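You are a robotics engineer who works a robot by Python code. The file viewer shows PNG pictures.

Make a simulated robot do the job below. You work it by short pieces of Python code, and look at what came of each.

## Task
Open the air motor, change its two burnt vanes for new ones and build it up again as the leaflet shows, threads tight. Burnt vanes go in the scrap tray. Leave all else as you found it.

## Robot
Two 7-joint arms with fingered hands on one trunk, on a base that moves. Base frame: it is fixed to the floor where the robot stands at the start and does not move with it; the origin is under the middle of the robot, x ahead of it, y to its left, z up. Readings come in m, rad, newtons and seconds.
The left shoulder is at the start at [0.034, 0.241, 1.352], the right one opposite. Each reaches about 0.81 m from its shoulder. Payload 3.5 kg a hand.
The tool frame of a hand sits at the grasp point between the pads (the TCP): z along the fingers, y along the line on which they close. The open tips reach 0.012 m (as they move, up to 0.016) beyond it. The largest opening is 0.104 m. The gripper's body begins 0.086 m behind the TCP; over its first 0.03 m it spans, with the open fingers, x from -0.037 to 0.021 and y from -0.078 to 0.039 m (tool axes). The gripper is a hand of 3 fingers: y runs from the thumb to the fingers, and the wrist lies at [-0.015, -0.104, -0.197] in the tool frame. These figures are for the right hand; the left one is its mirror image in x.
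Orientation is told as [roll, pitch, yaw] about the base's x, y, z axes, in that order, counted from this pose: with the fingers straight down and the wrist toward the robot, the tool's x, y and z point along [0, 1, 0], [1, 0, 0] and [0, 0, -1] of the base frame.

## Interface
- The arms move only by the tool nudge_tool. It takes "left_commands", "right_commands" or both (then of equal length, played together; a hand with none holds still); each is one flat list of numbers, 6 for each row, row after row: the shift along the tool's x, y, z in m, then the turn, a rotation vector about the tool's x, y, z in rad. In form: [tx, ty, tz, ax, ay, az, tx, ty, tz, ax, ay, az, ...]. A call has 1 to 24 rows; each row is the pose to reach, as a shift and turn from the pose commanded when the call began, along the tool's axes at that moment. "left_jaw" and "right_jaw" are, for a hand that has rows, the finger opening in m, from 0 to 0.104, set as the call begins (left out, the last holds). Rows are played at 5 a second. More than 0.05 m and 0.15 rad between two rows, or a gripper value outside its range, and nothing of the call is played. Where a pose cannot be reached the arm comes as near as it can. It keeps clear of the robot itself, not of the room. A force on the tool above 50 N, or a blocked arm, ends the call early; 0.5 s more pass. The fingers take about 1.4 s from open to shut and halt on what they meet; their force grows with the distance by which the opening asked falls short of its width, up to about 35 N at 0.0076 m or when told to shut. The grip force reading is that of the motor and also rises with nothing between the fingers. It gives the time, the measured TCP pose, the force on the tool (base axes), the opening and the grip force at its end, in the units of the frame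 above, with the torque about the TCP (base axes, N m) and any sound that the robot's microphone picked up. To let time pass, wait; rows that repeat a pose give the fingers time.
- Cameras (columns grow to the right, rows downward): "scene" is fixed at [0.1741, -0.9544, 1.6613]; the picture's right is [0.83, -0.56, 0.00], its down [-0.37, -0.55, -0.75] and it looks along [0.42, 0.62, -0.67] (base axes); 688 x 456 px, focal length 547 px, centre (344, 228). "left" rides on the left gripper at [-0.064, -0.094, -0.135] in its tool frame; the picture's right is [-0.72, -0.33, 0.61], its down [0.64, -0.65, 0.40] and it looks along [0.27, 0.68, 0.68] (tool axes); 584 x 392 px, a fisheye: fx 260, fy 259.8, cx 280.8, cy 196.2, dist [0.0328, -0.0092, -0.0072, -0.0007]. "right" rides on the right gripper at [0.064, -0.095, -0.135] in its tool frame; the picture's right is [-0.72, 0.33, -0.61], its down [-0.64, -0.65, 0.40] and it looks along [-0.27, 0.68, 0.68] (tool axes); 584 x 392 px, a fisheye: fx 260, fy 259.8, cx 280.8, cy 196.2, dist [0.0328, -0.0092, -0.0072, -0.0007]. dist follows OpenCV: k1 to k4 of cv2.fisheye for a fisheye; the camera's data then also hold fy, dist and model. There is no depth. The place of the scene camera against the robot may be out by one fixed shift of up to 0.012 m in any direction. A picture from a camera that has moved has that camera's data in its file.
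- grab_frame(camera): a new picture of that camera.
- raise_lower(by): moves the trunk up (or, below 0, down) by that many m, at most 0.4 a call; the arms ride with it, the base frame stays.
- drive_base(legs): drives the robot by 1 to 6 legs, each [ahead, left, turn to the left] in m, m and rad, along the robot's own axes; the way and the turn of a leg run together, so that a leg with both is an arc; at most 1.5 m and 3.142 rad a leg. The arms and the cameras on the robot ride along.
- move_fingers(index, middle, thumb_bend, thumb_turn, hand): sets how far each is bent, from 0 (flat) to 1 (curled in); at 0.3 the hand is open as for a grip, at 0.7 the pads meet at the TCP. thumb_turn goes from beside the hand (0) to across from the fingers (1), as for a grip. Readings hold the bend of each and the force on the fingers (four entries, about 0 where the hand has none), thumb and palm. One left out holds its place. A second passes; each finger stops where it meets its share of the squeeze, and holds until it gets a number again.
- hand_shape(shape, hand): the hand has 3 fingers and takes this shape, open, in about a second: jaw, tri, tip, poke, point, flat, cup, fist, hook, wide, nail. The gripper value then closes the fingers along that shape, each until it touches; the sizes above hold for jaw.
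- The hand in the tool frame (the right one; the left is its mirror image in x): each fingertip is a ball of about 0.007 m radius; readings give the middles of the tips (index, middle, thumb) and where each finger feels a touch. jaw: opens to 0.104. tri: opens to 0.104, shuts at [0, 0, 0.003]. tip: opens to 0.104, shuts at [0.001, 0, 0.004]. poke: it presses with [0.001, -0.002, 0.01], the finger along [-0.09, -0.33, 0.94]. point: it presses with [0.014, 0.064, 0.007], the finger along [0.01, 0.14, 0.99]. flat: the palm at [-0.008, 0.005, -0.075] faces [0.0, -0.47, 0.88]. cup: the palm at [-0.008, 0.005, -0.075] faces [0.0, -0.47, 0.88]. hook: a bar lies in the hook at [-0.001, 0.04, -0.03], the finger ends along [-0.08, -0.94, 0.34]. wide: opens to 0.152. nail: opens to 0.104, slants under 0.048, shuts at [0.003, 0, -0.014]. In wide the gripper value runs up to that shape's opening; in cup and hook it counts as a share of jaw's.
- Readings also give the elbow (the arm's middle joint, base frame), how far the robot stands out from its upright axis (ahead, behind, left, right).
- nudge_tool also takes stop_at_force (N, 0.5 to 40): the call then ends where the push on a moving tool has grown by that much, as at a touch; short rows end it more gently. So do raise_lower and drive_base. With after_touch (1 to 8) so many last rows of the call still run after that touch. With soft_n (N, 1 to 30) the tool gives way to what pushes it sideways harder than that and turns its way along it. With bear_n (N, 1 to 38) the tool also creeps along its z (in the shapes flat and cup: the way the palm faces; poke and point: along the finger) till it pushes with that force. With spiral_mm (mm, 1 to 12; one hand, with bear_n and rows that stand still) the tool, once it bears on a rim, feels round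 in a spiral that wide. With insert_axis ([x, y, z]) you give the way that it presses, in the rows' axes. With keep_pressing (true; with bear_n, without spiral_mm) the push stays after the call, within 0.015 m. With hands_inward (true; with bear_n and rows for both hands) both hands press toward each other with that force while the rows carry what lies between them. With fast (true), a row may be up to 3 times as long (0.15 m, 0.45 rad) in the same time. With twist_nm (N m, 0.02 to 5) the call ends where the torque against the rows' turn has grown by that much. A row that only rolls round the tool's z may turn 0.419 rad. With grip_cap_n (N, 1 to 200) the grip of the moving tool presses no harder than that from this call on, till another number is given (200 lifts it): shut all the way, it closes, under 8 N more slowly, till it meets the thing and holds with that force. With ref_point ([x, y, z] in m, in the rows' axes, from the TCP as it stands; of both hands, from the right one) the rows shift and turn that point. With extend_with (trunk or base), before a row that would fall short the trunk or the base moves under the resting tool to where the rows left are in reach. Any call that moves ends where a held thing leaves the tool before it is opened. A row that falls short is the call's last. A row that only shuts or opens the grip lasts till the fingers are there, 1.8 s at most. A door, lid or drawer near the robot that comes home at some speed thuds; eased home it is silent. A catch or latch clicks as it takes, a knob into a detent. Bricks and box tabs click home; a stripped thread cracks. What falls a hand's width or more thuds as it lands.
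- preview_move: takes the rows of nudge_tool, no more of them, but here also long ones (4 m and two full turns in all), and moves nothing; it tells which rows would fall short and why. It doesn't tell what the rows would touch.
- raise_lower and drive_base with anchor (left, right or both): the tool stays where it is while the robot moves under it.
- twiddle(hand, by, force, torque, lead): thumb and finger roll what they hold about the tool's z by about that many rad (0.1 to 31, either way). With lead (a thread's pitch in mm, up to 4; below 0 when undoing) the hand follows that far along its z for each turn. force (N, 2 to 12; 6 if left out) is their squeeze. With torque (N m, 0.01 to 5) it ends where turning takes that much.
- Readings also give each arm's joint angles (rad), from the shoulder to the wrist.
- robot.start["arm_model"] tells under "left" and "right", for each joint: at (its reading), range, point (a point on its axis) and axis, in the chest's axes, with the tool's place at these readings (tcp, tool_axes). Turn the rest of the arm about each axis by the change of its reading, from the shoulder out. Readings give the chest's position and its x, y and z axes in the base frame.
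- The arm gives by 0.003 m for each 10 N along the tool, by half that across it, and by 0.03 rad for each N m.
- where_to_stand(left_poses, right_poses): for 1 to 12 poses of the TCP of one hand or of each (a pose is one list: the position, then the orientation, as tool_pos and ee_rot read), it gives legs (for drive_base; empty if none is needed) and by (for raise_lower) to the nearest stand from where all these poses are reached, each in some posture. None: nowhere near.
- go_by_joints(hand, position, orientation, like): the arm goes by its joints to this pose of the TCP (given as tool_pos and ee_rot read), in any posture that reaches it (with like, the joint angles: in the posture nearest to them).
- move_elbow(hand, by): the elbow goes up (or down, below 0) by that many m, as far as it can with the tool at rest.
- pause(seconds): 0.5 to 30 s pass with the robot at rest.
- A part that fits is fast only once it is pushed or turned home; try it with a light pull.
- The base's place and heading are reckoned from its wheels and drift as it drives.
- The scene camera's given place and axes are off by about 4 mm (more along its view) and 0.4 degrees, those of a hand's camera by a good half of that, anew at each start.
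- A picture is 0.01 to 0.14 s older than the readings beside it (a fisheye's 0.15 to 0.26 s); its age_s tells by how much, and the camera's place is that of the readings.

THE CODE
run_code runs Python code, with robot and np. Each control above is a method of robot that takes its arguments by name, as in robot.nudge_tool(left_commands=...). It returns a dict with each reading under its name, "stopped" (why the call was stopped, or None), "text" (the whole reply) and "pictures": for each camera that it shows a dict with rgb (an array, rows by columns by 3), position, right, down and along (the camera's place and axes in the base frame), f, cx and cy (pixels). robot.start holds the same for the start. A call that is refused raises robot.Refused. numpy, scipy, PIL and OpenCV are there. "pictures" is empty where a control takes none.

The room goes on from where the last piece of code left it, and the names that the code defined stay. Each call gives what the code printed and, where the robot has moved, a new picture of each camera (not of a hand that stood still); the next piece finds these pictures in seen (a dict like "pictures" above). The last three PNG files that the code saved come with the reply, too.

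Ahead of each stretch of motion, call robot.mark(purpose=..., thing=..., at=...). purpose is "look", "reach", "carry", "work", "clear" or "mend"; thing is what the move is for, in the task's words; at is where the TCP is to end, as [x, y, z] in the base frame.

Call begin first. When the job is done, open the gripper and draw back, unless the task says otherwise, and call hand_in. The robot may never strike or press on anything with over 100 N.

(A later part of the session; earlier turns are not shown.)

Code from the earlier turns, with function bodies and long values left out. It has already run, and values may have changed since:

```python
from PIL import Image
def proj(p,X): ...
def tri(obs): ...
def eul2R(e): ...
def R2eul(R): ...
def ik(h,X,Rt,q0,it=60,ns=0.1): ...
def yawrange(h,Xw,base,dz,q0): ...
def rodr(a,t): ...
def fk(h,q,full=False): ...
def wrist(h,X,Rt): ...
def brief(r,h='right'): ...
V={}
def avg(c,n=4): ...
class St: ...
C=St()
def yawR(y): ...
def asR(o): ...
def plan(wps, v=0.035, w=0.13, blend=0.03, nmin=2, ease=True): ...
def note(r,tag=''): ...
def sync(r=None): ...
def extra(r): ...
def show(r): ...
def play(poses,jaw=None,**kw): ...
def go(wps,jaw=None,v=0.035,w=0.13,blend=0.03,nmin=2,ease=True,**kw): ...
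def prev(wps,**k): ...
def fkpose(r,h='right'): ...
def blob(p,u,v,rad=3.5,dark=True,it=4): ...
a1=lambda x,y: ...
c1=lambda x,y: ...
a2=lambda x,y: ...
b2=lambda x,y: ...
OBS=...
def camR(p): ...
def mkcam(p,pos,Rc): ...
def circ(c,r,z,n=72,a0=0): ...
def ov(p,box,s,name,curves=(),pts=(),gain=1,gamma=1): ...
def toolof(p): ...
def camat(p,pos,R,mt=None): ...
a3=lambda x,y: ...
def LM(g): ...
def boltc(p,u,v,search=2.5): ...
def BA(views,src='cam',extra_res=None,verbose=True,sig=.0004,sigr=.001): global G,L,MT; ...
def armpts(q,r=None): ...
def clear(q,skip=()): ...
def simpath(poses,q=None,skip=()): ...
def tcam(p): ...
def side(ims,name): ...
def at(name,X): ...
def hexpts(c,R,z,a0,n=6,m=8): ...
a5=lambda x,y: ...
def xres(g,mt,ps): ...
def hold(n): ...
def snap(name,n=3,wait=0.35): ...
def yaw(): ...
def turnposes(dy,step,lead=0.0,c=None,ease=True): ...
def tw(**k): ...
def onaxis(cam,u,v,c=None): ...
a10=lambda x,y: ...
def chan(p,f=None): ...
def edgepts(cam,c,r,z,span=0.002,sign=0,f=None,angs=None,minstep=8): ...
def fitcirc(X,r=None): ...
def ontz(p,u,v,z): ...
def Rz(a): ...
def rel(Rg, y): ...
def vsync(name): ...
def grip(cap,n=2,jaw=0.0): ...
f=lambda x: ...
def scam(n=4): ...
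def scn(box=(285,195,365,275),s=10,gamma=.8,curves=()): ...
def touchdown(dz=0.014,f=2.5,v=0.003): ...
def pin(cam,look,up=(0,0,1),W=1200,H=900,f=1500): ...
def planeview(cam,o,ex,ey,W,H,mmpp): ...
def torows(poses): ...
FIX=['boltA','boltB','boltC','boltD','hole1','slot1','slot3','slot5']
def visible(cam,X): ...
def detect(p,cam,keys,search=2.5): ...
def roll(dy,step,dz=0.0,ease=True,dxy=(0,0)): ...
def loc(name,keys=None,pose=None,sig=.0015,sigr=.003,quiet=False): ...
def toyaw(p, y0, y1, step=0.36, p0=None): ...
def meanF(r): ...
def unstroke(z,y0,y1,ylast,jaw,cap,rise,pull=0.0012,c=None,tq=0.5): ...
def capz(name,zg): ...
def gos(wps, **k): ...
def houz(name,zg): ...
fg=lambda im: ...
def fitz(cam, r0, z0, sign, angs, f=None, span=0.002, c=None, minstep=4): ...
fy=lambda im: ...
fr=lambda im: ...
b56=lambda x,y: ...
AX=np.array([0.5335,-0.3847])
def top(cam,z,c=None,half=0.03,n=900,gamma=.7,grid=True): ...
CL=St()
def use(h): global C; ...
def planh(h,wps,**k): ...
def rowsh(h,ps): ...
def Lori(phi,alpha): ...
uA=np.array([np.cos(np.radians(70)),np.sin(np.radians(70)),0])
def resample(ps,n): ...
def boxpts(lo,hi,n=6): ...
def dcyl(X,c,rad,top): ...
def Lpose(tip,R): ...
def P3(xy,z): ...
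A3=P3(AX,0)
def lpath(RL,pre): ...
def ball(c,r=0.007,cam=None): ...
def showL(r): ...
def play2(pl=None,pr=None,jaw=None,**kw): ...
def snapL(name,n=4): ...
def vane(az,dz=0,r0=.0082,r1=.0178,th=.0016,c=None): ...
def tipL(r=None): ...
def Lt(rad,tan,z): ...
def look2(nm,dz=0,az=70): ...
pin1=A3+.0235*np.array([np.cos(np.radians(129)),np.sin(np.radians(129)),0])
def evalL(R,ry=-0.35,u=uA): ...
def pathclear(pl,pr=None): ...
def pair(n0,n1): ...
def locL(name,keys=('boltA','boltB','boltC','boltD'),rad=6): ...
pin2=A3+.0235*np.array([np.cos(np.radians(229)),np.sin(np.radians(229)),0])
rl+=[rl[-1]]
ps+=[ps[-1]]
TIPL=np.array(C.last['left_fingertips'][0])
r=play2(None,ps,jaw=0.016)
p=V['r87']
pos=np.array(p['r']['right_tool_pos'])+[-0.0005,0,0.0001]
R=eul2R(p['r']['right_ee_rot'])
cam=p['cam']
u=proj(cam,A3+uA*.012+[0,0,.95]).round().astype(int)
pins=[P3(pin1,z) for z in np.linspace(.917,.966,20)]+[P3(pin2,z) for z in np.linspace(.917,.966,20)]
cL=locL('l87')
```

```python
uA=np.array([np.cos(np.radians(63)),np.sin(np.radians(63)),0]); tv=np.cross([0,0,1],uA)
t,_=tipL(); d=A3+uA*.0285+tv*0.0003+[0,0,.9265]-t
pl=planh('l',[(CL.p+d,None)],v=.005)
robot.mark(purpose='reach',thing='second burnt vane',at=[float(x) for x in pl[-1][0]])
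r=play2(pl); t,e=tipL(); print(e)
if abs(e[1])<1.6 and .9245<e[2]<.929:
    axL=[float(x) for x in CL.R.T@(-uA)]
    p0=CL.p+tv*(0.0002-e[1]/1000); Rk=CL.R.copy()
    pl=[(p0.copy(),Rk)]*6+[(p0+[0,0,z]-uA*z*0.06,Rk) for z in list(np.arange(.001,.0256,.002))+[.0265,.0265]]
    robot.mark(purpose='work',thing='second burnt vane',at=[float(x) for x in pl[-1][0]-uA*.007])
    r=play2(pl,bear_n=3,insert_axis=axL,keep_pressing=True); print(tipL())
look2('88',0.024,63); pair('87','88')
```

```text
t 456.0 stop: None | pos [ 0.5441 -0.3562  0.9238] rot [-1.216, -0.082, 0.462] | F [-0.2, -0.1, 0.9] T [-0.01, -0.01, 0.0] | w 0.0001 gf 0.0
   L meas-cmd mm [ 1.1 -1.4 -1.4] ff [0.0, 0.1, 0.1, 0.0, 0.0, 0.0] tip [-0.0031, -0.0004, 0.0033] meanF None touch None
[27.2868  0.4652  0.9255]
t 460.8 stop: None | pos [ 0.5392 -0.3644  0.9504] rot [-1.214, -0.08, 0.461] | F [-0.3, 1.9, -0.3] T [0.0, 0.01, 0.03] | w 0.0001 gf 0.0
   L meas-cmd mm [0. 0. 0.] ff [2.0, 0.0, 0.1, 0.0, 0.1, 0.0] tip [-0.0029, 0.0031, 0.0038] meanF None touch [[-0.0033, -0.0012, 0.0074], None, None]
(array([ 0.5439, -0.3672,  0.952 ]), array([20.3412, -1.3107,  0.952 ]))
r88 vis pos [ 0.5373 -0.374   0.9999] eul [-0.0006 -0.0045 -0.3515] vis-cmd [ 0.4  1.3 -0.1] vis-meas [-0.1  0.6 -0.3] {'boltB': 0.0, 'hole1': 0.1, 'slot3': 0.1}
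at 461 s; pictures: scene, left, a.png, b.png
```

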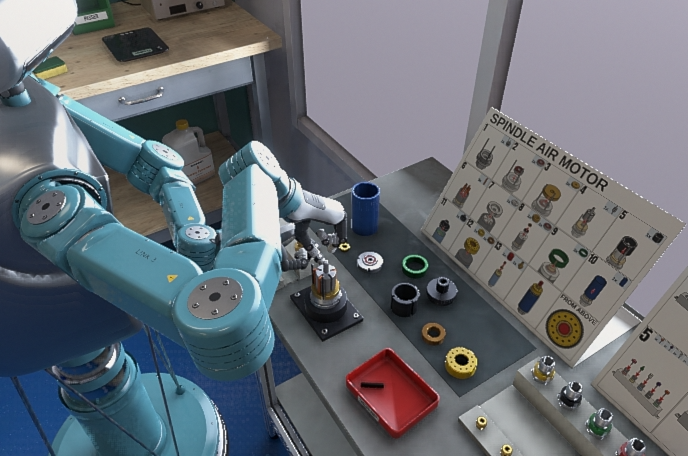

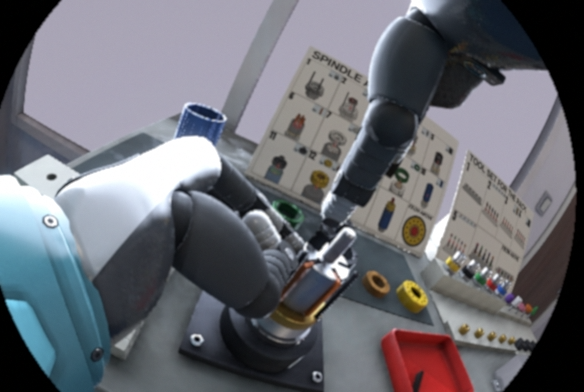

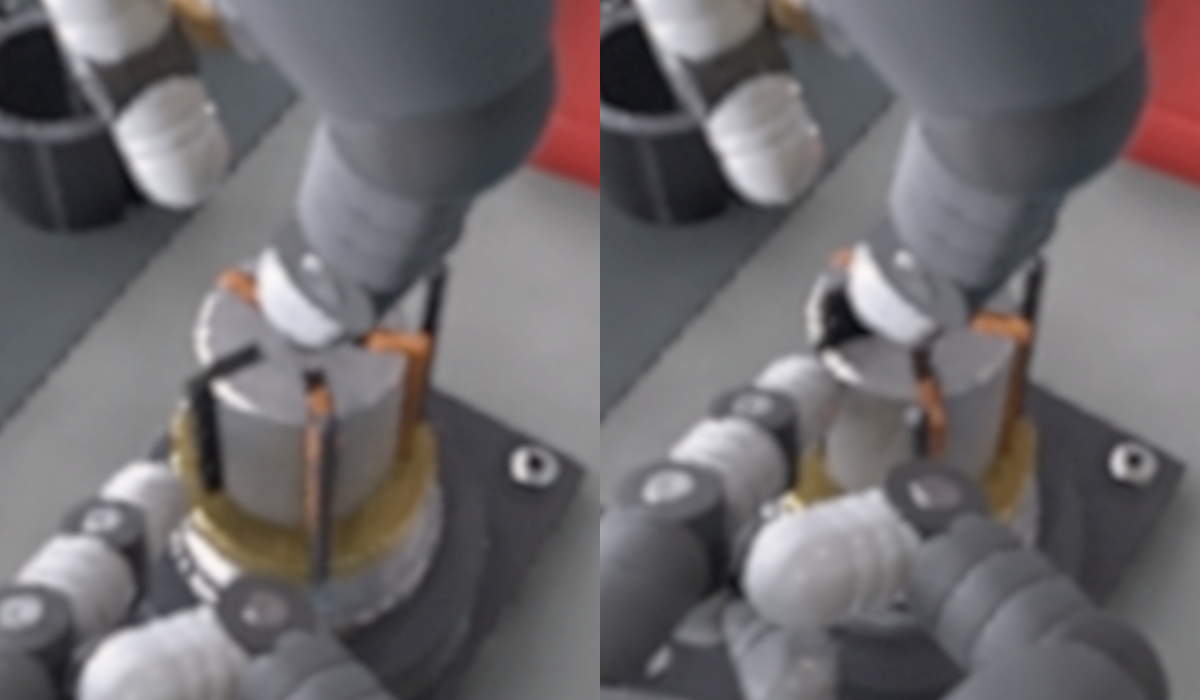

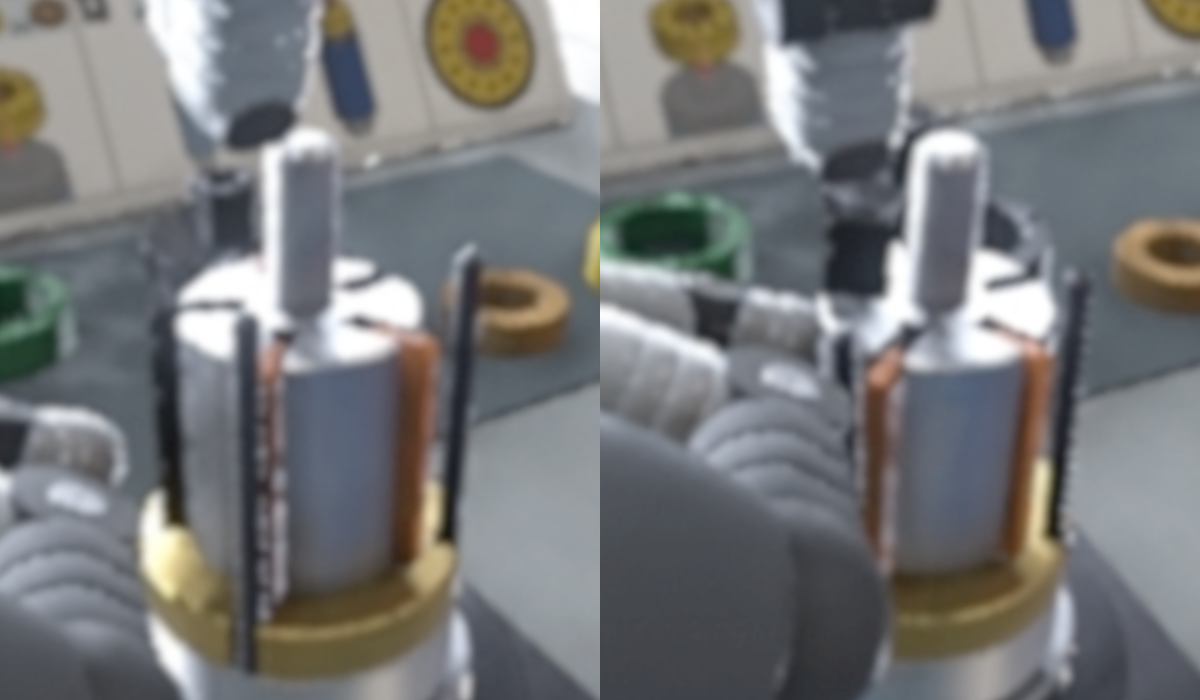

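```python
axL=[float(x) for x in CL.R.T@(-uA)]
p0=CL.p.copy(); Rk=CL.R.copy()
pl=[(p0+[0,0,z]-uA*z*0.06,Rk) for z in(0.0005,0.0015,0.0025,0.0035,0.0045,0.0048,0.0048)]
r=play2(pl,bear_n=3.5,insert_axis=axL,keep_pressing=True); print(tipL())
look2('89',0.016,56); pair('88','89')
cL=locL('l89'); cam=V['r89']['cam']
W=Image.new('RGB',(1400,800))
cv=[vane(np.radians(55),.017,c=A3-uA*.004)]
W.paste(ov(cL,(290,200,360,280),10,None,curves=cv,gamma=.5),(0,0)); W.paste(ov(cam,(210,220,280,300),10,None,curves=cv,gamma=.55),(700,0)); W.save('c.png')
```

```text
t 462.7 stop: None | pos [ 0.5389 -0.3657  0.9561] rot [-1.217, -0.082, 0.46] | F [0.6, 0.9, -0.8] T [-0.03, 0.0, 0.04] | w 0.0001 gf 0.1
   L meas-cmd mm [0. 0. 0.] ff [2.2, 0.1, 0.0, 0.1, 0.0, 0.0] tip [-0.0016, 0.0027, 0.0031] meanF None touch [[-0.0031, 0.0, 0.0059], None, None]
(array([ 0.5428, -0.3676,  0.9567]), array([19.4452, -0.5488,  0.9567]))
r89 vis pos [ 0.5373 -0.3741  0.9998] eul [-0.0003 -0.0045 -0.3517] vis-cmd [ 0.3  1.2 -0.2] vis-meas [-0.2  0.4 -0.3] {'boltB': 0.0, 'boltD': 0.1, 'hole1': 0.1, 'slot3': 0.1}
{'boltA': [2.0, 1.7], 'boltB': [2.0, 1.4]}
[ 0.0007  0.0014 -0.0001  0.0012 -0.0007  0.0023] [-0.1  0.1 -0.  -0.1  0.3  0.7 -0.1  0.2 -0.1  0.5]
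at 463 s; pictures: scene, left, a.png, b.png, c.png
```

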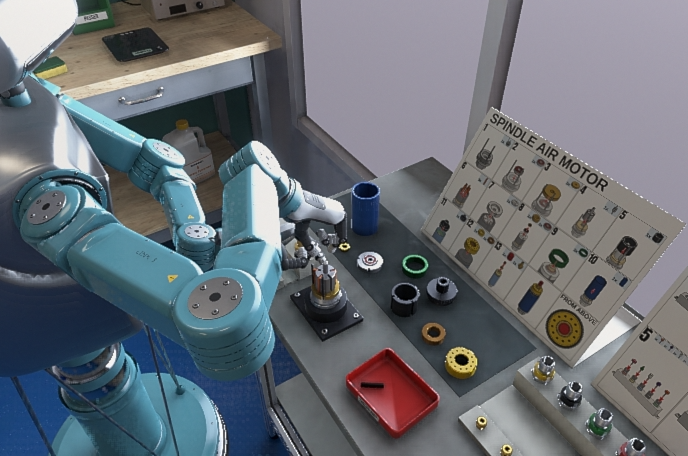

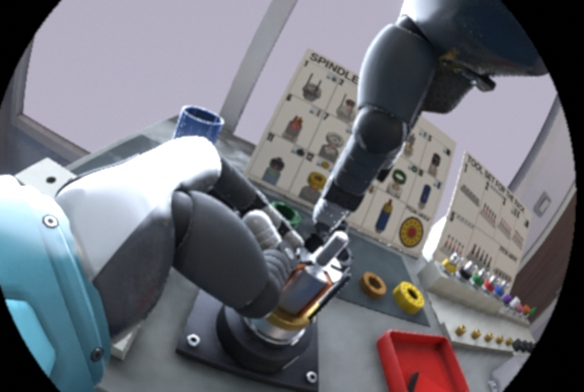

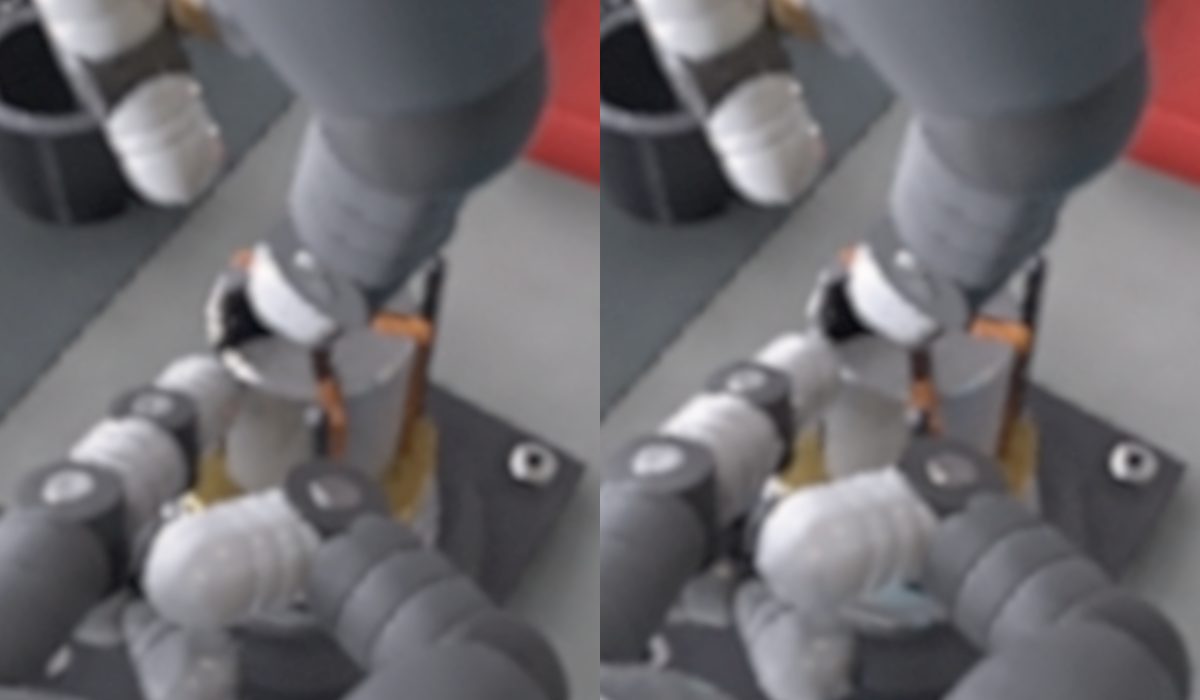

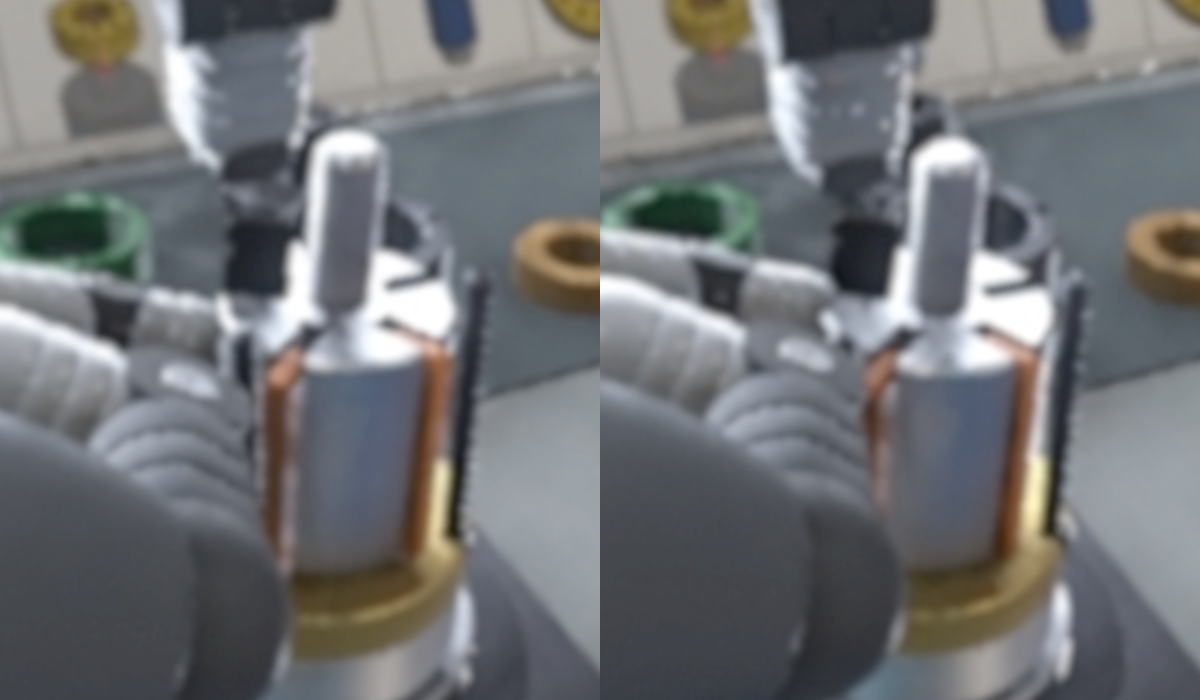

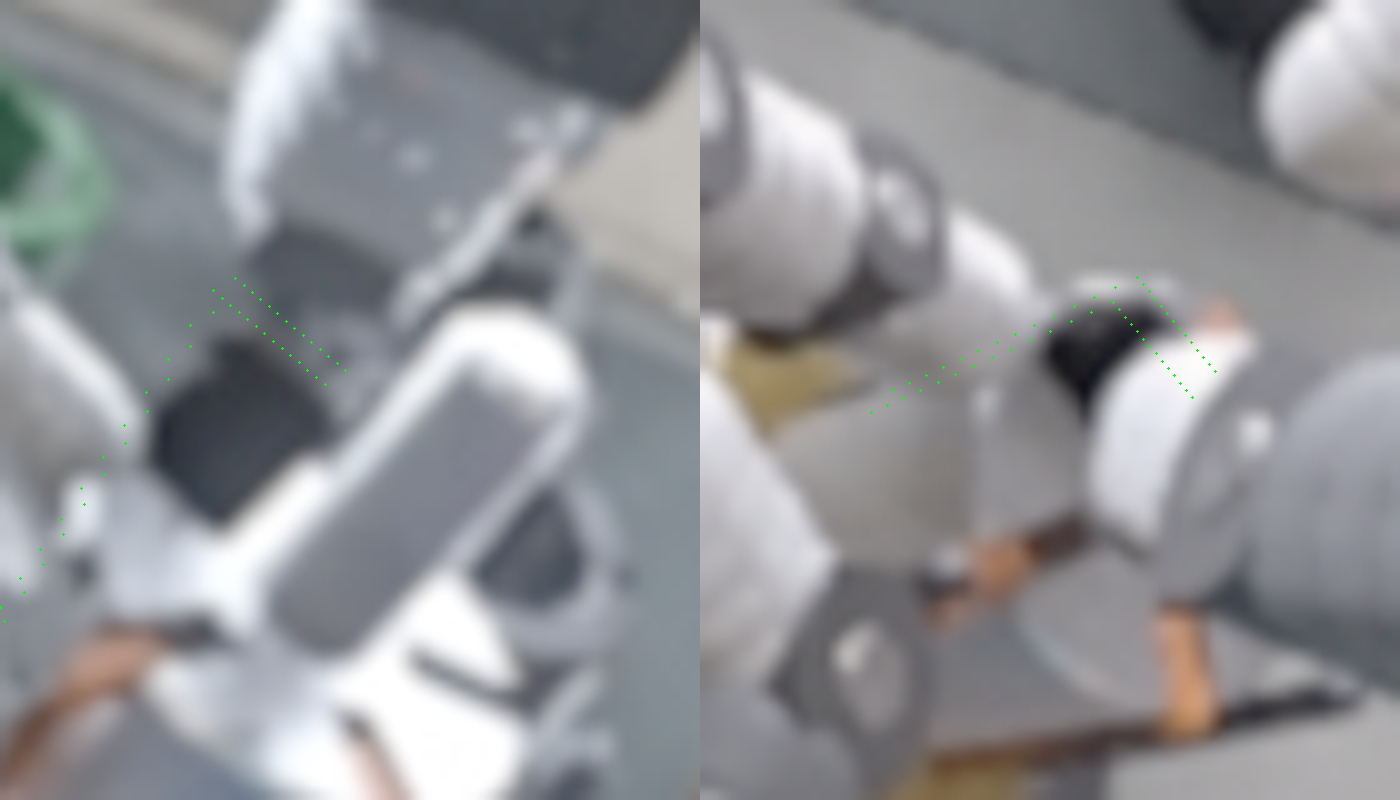

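```python
cam=V['r89']['cam']; cL=V['l89']['cam']
top(cam,.958).save('a.png')
# corners of the raised end: left picture, right picture
uvL=lambda u,v:(290+(u+.5)/10-.5,200+(v+.5)/10-.5); uvR=lambda u,v:(210+(u-700+.5)/10-.5,220+(v+.5)/10-.5)
for a,b in[((235,340),(1130,300)),((150,450),(1045,350))]:
    X,e=tri([(cL,*uvL(*a)),(cam,*uvR(*b))]); d=X-A3; print(d.round(4),np.hypot(*d[:2]),np.degrees(np.arctan2(d[1],d[0])),e)
s=scam(8); ov(s,(295,240,355,310),14,'c.png',gamma=.7)
```

```text
[0.0097 0.0078 0.9696] 0.012426407822760221 38.94922669724494 [array([-0.2,  0. ]), array([0.1, 0. ])]
[0.0072 0.0095 0.9604] 0.011977110081447438 52.876106553887126 [array([-0.4,  0. ]), array([0.3, 0.1])]
at 463 s; pictures: a.png, c.png
```

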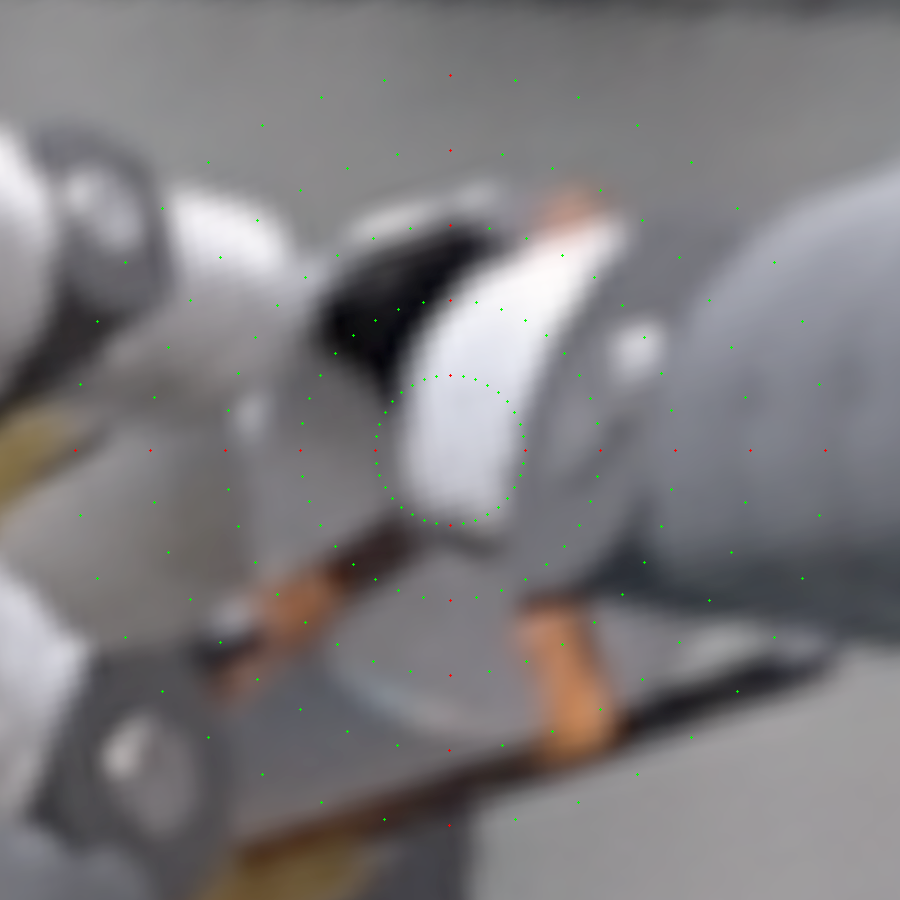

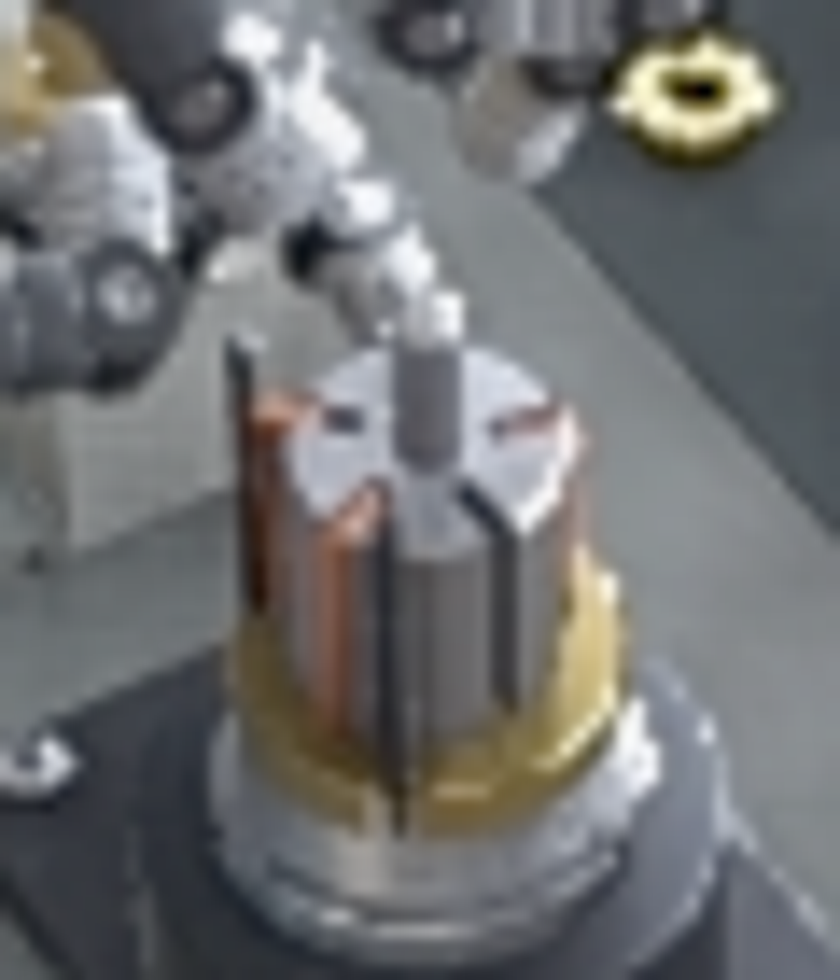

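```python
vsync('r89')
u54=np.array([np.cos(np.radians(54)),np.sin(np.radians(54)),0]); t54=np.cross([0,0,1],u54)
tg=A3+[0.0056,0.0058,0.9705]-t54*0.0007+u54*0.0003; yw=np.radians(54-90)
robot.mark(purpose='reach',thing='second burnt vane',at=[float(x) for x in tg])
ps=plan([(tg+[0,0,.014],yw),(tg,yw)],v=.006,blend=.004); ps+=[ps[-1]]
print(pathclear([(CL.p,CL.R)]*len(ps),ps), robot.preview_move(right_commands=torows(ps))['text'])
r=play2(None,ps,jaw=0.012,stop_at_force=2); print(r.get('left_still pressing with'),r['left_finger forces'],r['right_fingertips'],r.get('right_touch'))
look2('90',0.012,54); pair('89','90')
```

```text
((0.0075, 'pin', 5, 0), (0.0028, 5, 6, 6)) every row is in reach
right fingertips at the last pose, as now bent (base frame): [[0.552, -0.388, 0.966], [0.531, -0.384, 1.018], [0.527, -0.37, 0.968]]
t 464.8 stop: None | pos [ 0.5403 -0.378   0.9709] rot [0.0, -0.003, -0.629] | F [0.1, -0.8, 1.8] T [-0.01, 0.0, 0.04] | w 0.0112 gf 0.0
   meas-cmd mm [0.5 1.1 0.4] ff [0.1, 0.0, 0.0, 0.0, 1.4, 0.0] right joints allow a turn about the tool's z of: [1.222, -4.538]
3.5 [3.7, 0.0, 0.1, 0.0, 0.0, 0.1] [[0.0011, 0.0127, 0.0042], [-0.009, -0.0037, -0.0469], [-0.0005, -0.0139, 0.0029]] [None, None, [-0.0055, -0.0165, 0.0109]]
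no landmarks
at 465 s; pictures: scene, right, a.png, b.png
```

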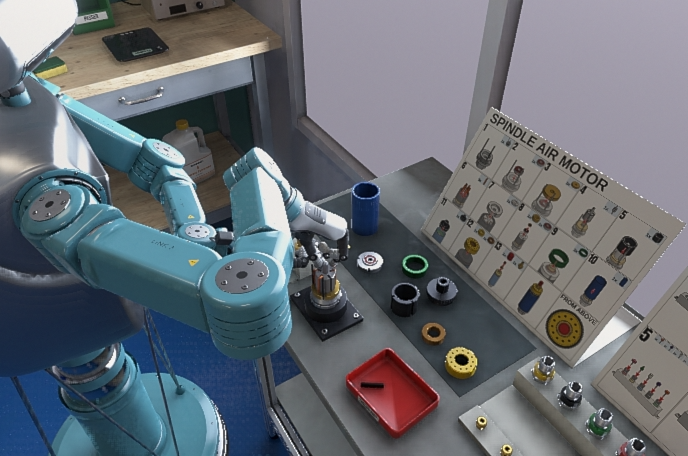

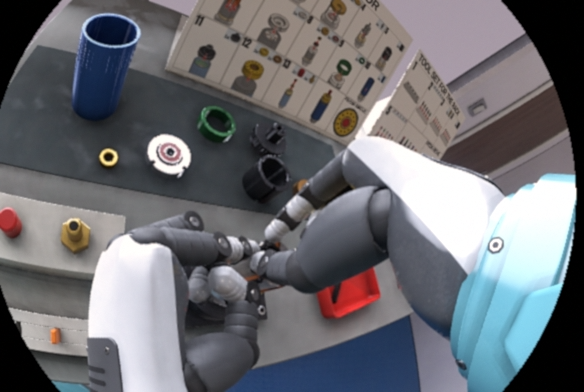

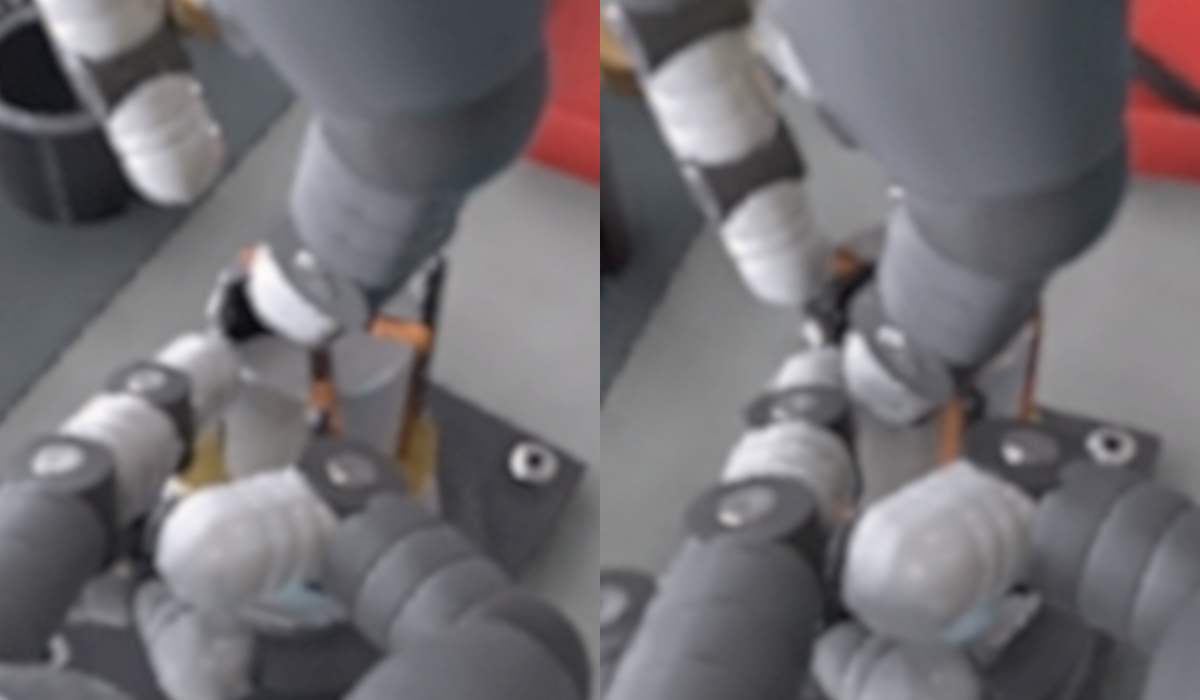

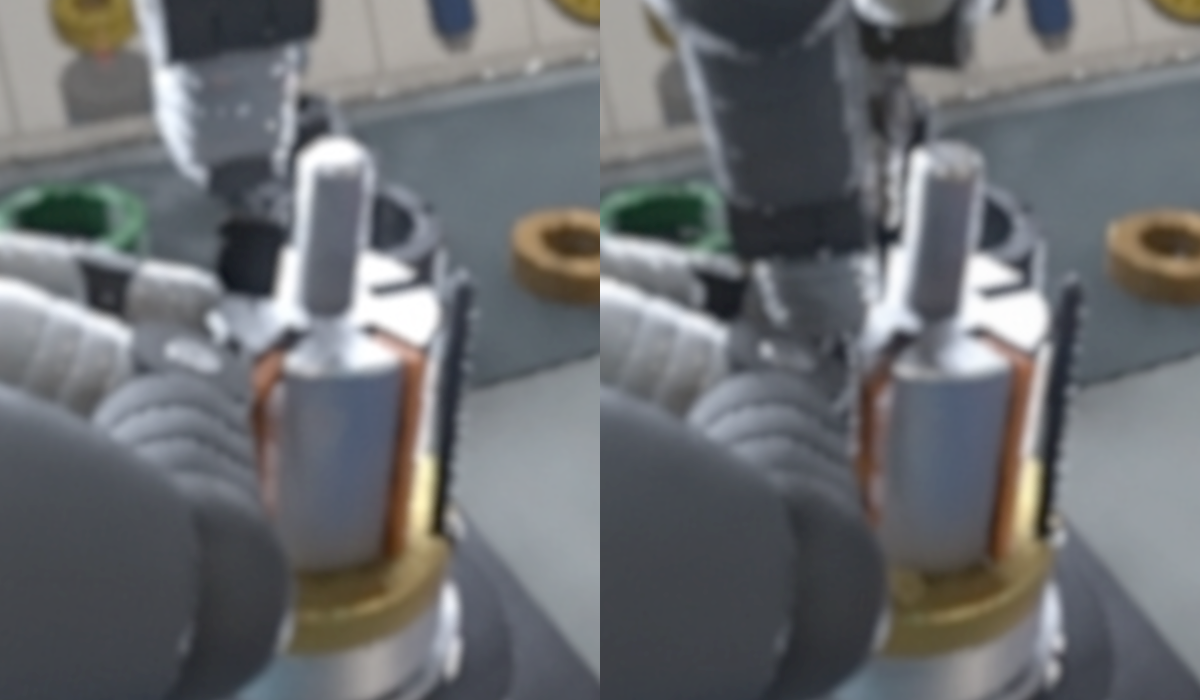

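```python
r=play([(C.p+[0,0,.0004],C.R)]*3,jaw=0.0,grip_cap_n=7); print(r.get('left_still pressing with'),r['left_finger forces'],r['right_fingertips'],r.get('right_touch'),r['right_bend'])
look2('91',0.012,54); pair('90','91')
```

```text
t 466.1 stop: None | pos [ 0.5403 -0.3779  0.9713] rot [0.0, -0.001, -0.629] | F [-0.3, 0.4, 2.7] T [0.01, -0.01, -0.02] | w 0.0 gf 6.8
   meas-cmd mm [0.5 1.2 0.4] ff [7.6, 0.0, 0.1, 0.1, 9.7, 0.0] right joints allow a turn about the tool's z of: [1.222, -4.538]
3.5 [3.6, 0.0, 0.1, 0.1, 0.0, 0.0] [[0.0007, 0.0056, 0.0039], [-0.0093, -0.0042, -0.0518], [0.0001, -0.0079, 0.0031]] [[0.0009, 0.0017, 0.0039], None, [-0.0003, -0.0054, 0.0063]] [0.69, 0.96, 0.7, 1.0]
no landmarks
at 466 s; pictures: scene, right, a.png, b.png
```

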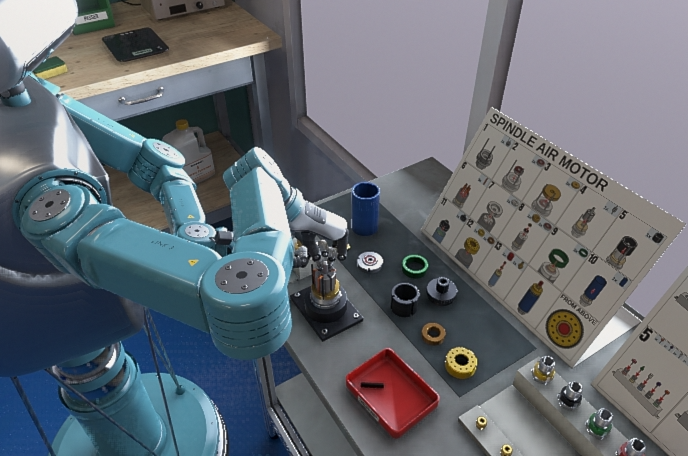

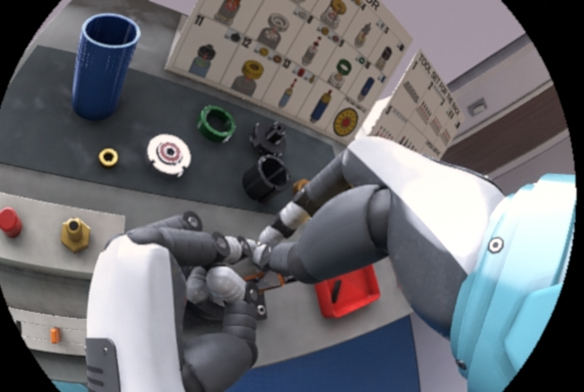

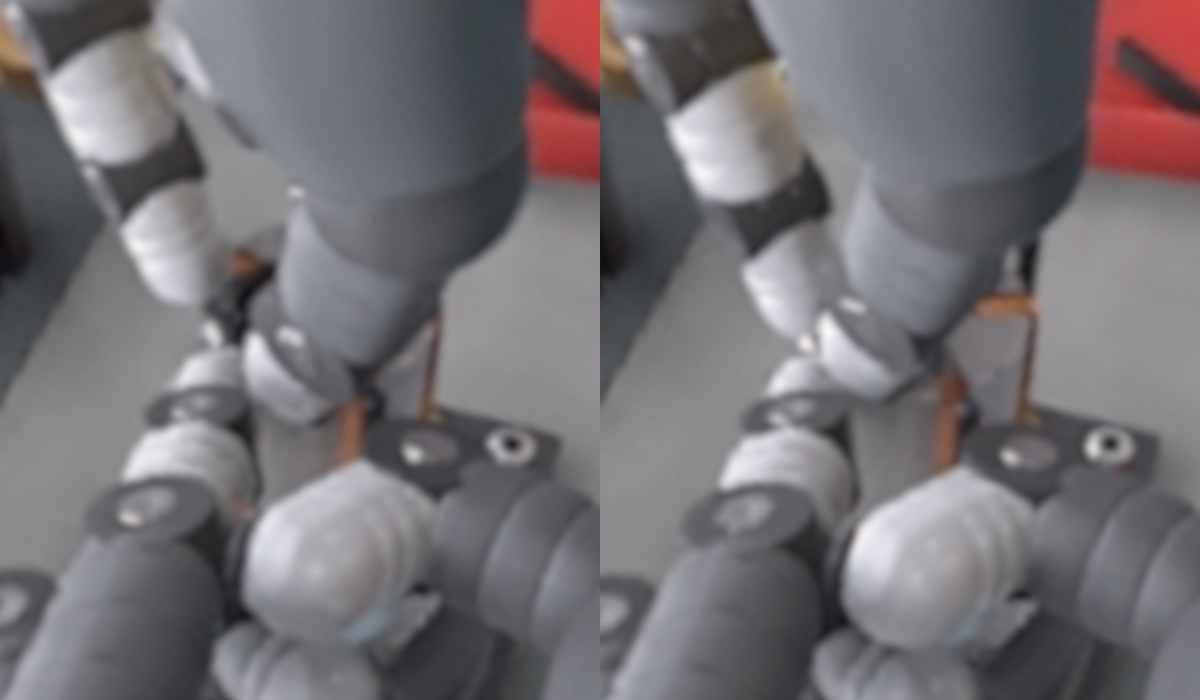

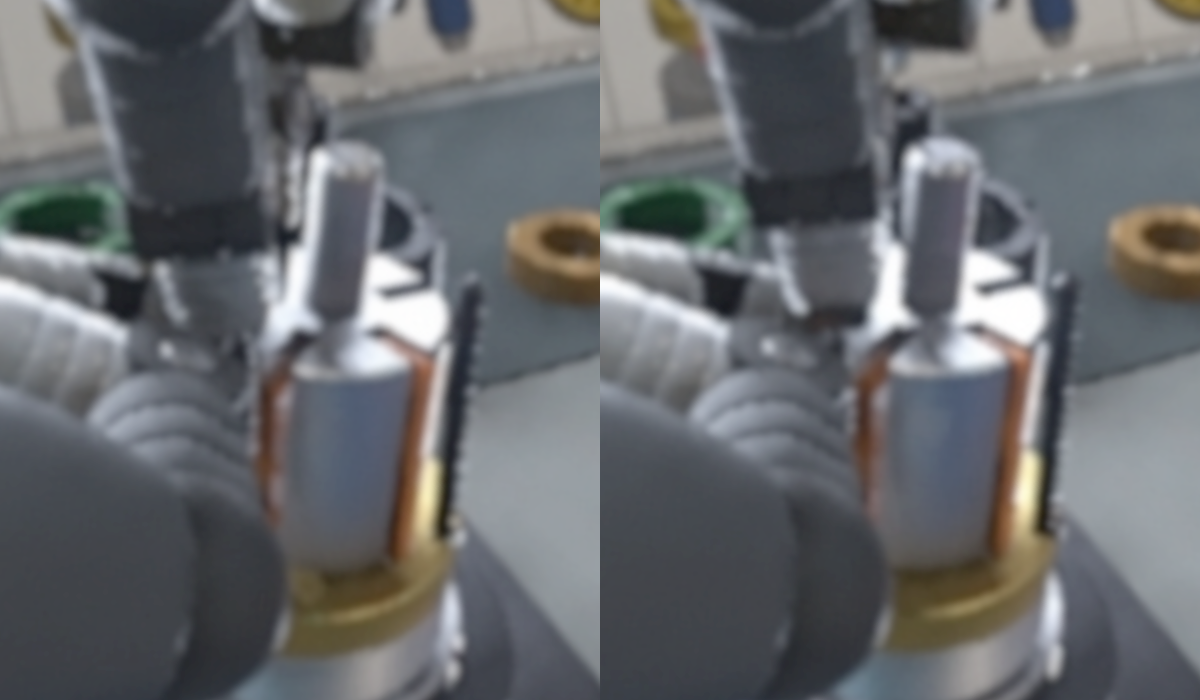

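```python
robot.mark(purpose='carry',thing='second burnt vane',at=[0.521,-0.62,0.90])
TIPL=np.array(C.last['left_fingertips'][0])
pl=[(CL.p+uA*x+[0,0,z],CL.R.copy()) for x,z in[(.001,0),(.003,0),(.005,0),(.008,-.001),(.012,-.003),(.017,-.007),(.021,-.012),(.024,-.016),(.025,-.018)]]
pr=[(C.p+uA*x+[0,0,z],C.R.copy()) for x,z in[(0,0.0005),(.0005,0.001),(.0012,.002),(.0018,.004),(.002,.007),(.002,.010),(.002,.013),(.002,.015),(.002,.016)]]
r=play2(pl,pr); print(r['right_fingertips'],r.get('right_touch'))
look2('92',0.012,54); pair('91','92')
```

```text
t 468.3 stop: None | pos [ 0.542  -0.3758  0.9881] rot [0.0, -0.003, -0.629] | F [-0.7, 0.0, 0.7] T [0.0, 0.06, 0.04] | w 0.0 gf 6.6
   meas-cmd mm [1.2 1.5 1.2] ff [7.3, 0.1, 0.0, 0.0, 7.3, 0.0] left joints allow a turn about the tool's z of: [3.665, 0.0] / right joints allow a turn about the tool's z of: [1.222, -4.538]
t 468.3 stop: None | pos [ 0.5482 -0.345   0.9389] rot [-1.216, -0.081, 0.459] | F [-0.2, -0.4, -0.1] T [0.01, 0.03, -0.01] | w 0.0001 gf 0.1
   L meas-cmd mm [-2.  -1.6  0.8] ff [0.0, 0.0, 0.1, 0.1, 0.0, 0.0] tip [-0.0031, -0.001, 0.0029] meanF None touch None
[[0.0004, 0.0051, 0.0049], [-0.009, -0.0026, -0.0598], [0.0001, -0.0089, 0.0035]] [[0.0015, 0.0004, 0.0039], None, [0.0001, -0.0025, 0.0029]]
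r92 vis pos [ 0.5411 -0.3767  0.9883] eul [-0.0006 -0.0029 -0.6287] vis-cmd [0.3 0.5 1.4] vis-meas [-0.9 -0.9  0.2] {'boltA': 0.0}
at 468 s; pictures: scene, right, left, a.png, b.png
```

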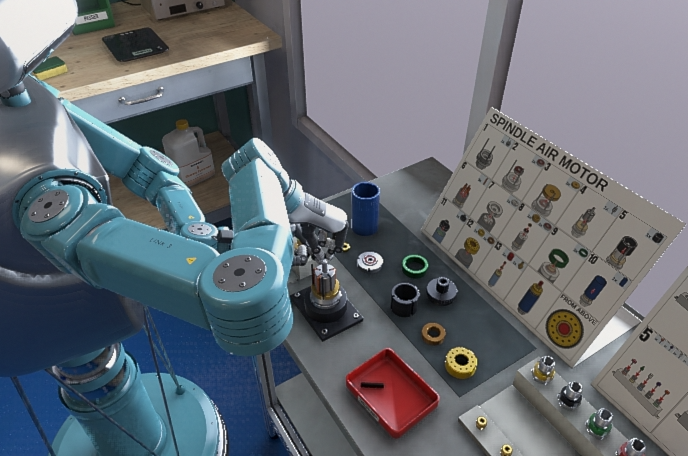

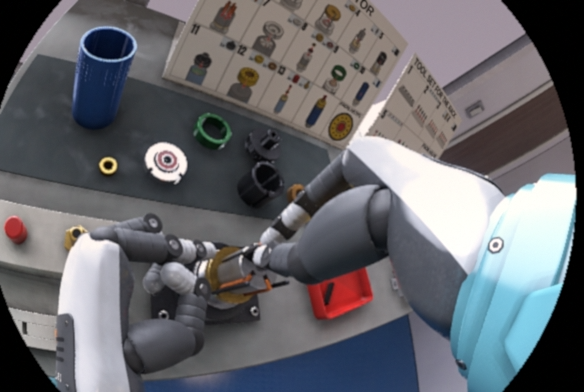

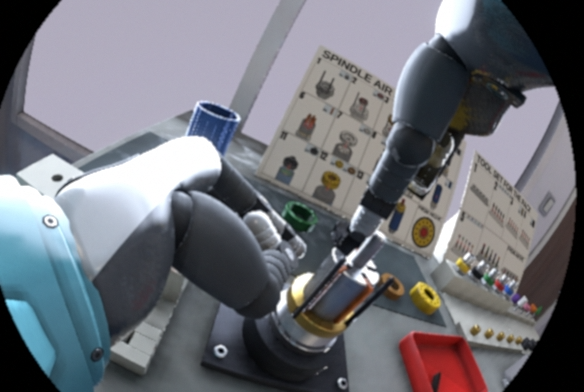

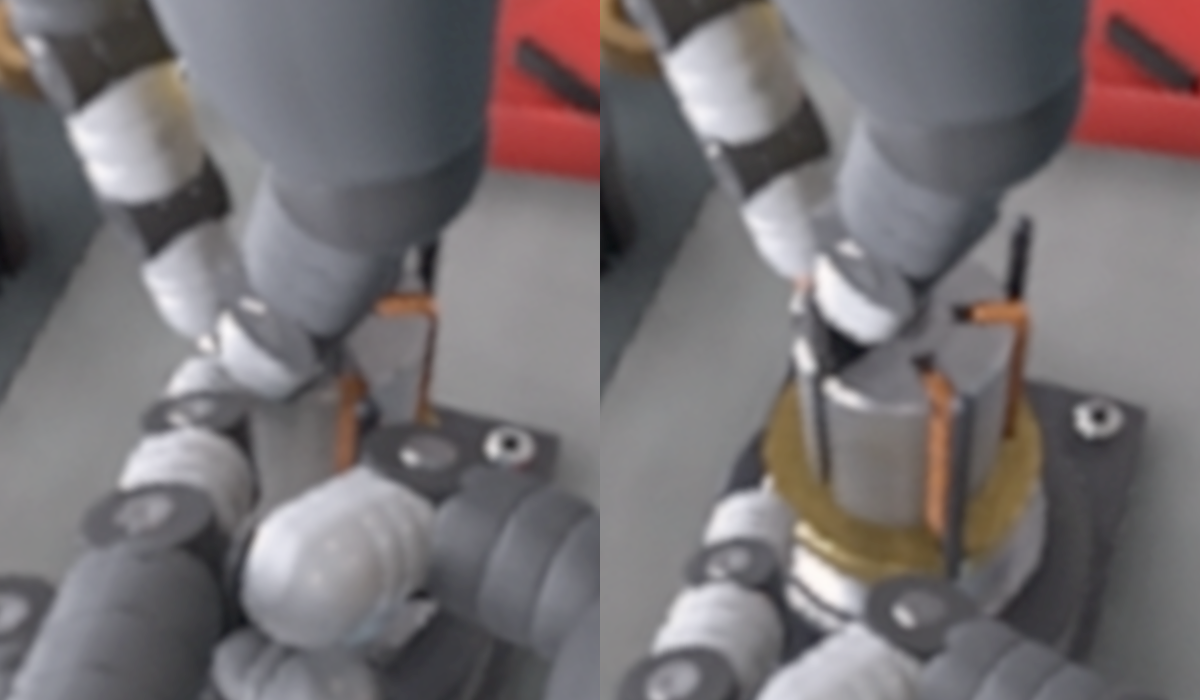

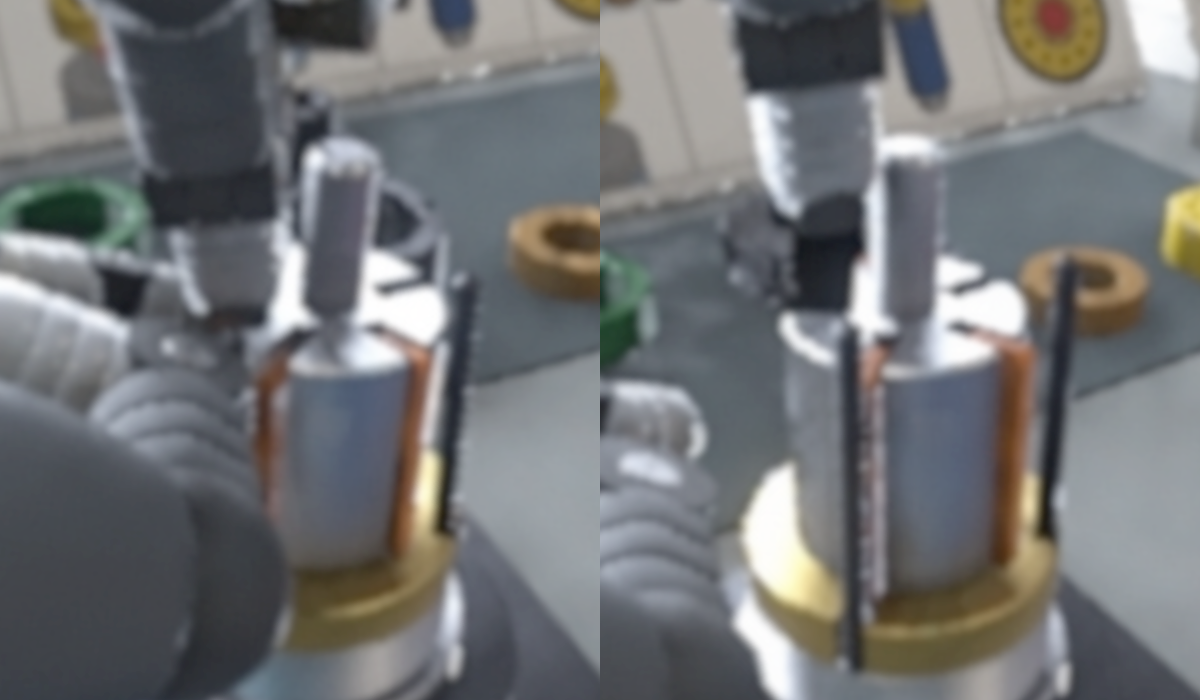

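```python
T2=np.array([0.525,-0.612,0.8975]); y0=yaw()
r=play(plan([(C.p+[0,0,.017],None)],v=.008,ease=False),stop_at_force=3)
if not r['stopped']:
    wp=[(C.p+[0.003,0.002,.028],y0+0.05),((0.546,-0.46,1.04),0.0),((0.527,-0.59,0.97),0.9),(T2+[0,0,.02],1.2),(T2,1.2)]
    print(simpath(plan(wp))[1:]); r=prev(wp)
    if r['text'].startswith('every row'):
        robot.mark(purpose='carry',thing='second burnt vane',at=[float(x) for x in T2])
        r=gos(wp,v=.03); print(r.get('right_touch'))
        snap('r93',wait=0); snapL('l93'); cL=locL('l93')
        Image.fromarray(np.clip(255*(pin(cL,A3+[0,0,.945],W=900,H=900,f=1800)/255.)**.7,0,255).astype(np.uint8)).save('a.png')
        s=scam(8); ov(s,(295,245,355,315),14,'c.png',gamma=.7)
```

```text
t 469.5 stop: None | pos [ 0.5401 -0.3779  1.0054] rot [0.0, -0.003, -0.629] | F [0.0, -0.6, -0.3] T [0.03, 0.01, 0.03] | w 0.0 gf 7.3
   meas-cmd mm [-0.7 -0.6  1.5] ff [7.2, 0.1, 0.1, 0.0, 7.2, 0.1] right joints allow a turn about the tool's z of: [1.571, -4.538]
(np.float64(1.959250377691459e-06), (np.float64(0.08), 'motor', 14))
17 rows: every row is in reach
right fingertips at the last pose, as now bent (base frame): [[0.526, -0.607, 0.894], [0.532, -0.618, 0.957], [0.522, -0.621, 0.895]]
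t 473.4 stop: None | pos [ 0.5239 -0.6118  0.8978] rot [0.004, 0.011, 1.195] | F [0.9, -1.1, 0.3] T [0.01, 0.0, -0.01] | w 0.0 gf 7.2
   meas-cmd mm [-1.1  0.2  0.3] ff [7.1, 0.0, 0.1, 0.0, 7.2, 0.0] right joints allow a turn about the tool's z of: [4.189, -1.571]
[[0.0014, 0.001, 0.0042], None, [-0.0004, -0.0028, 0.0026]]
{'boltA': [0.9, 0.5], 'boltB': [1.4, 0.6]}
[ 0.0006  0.0002 -0.001   0.0006 -0.0001  0.0019] [ 0.   0.1 -0.1 -0.1  0.3  0.1 -0.5  0.1 -0.   0.4]
at 473 s; pictures: scene, right, a.png, c.png
```

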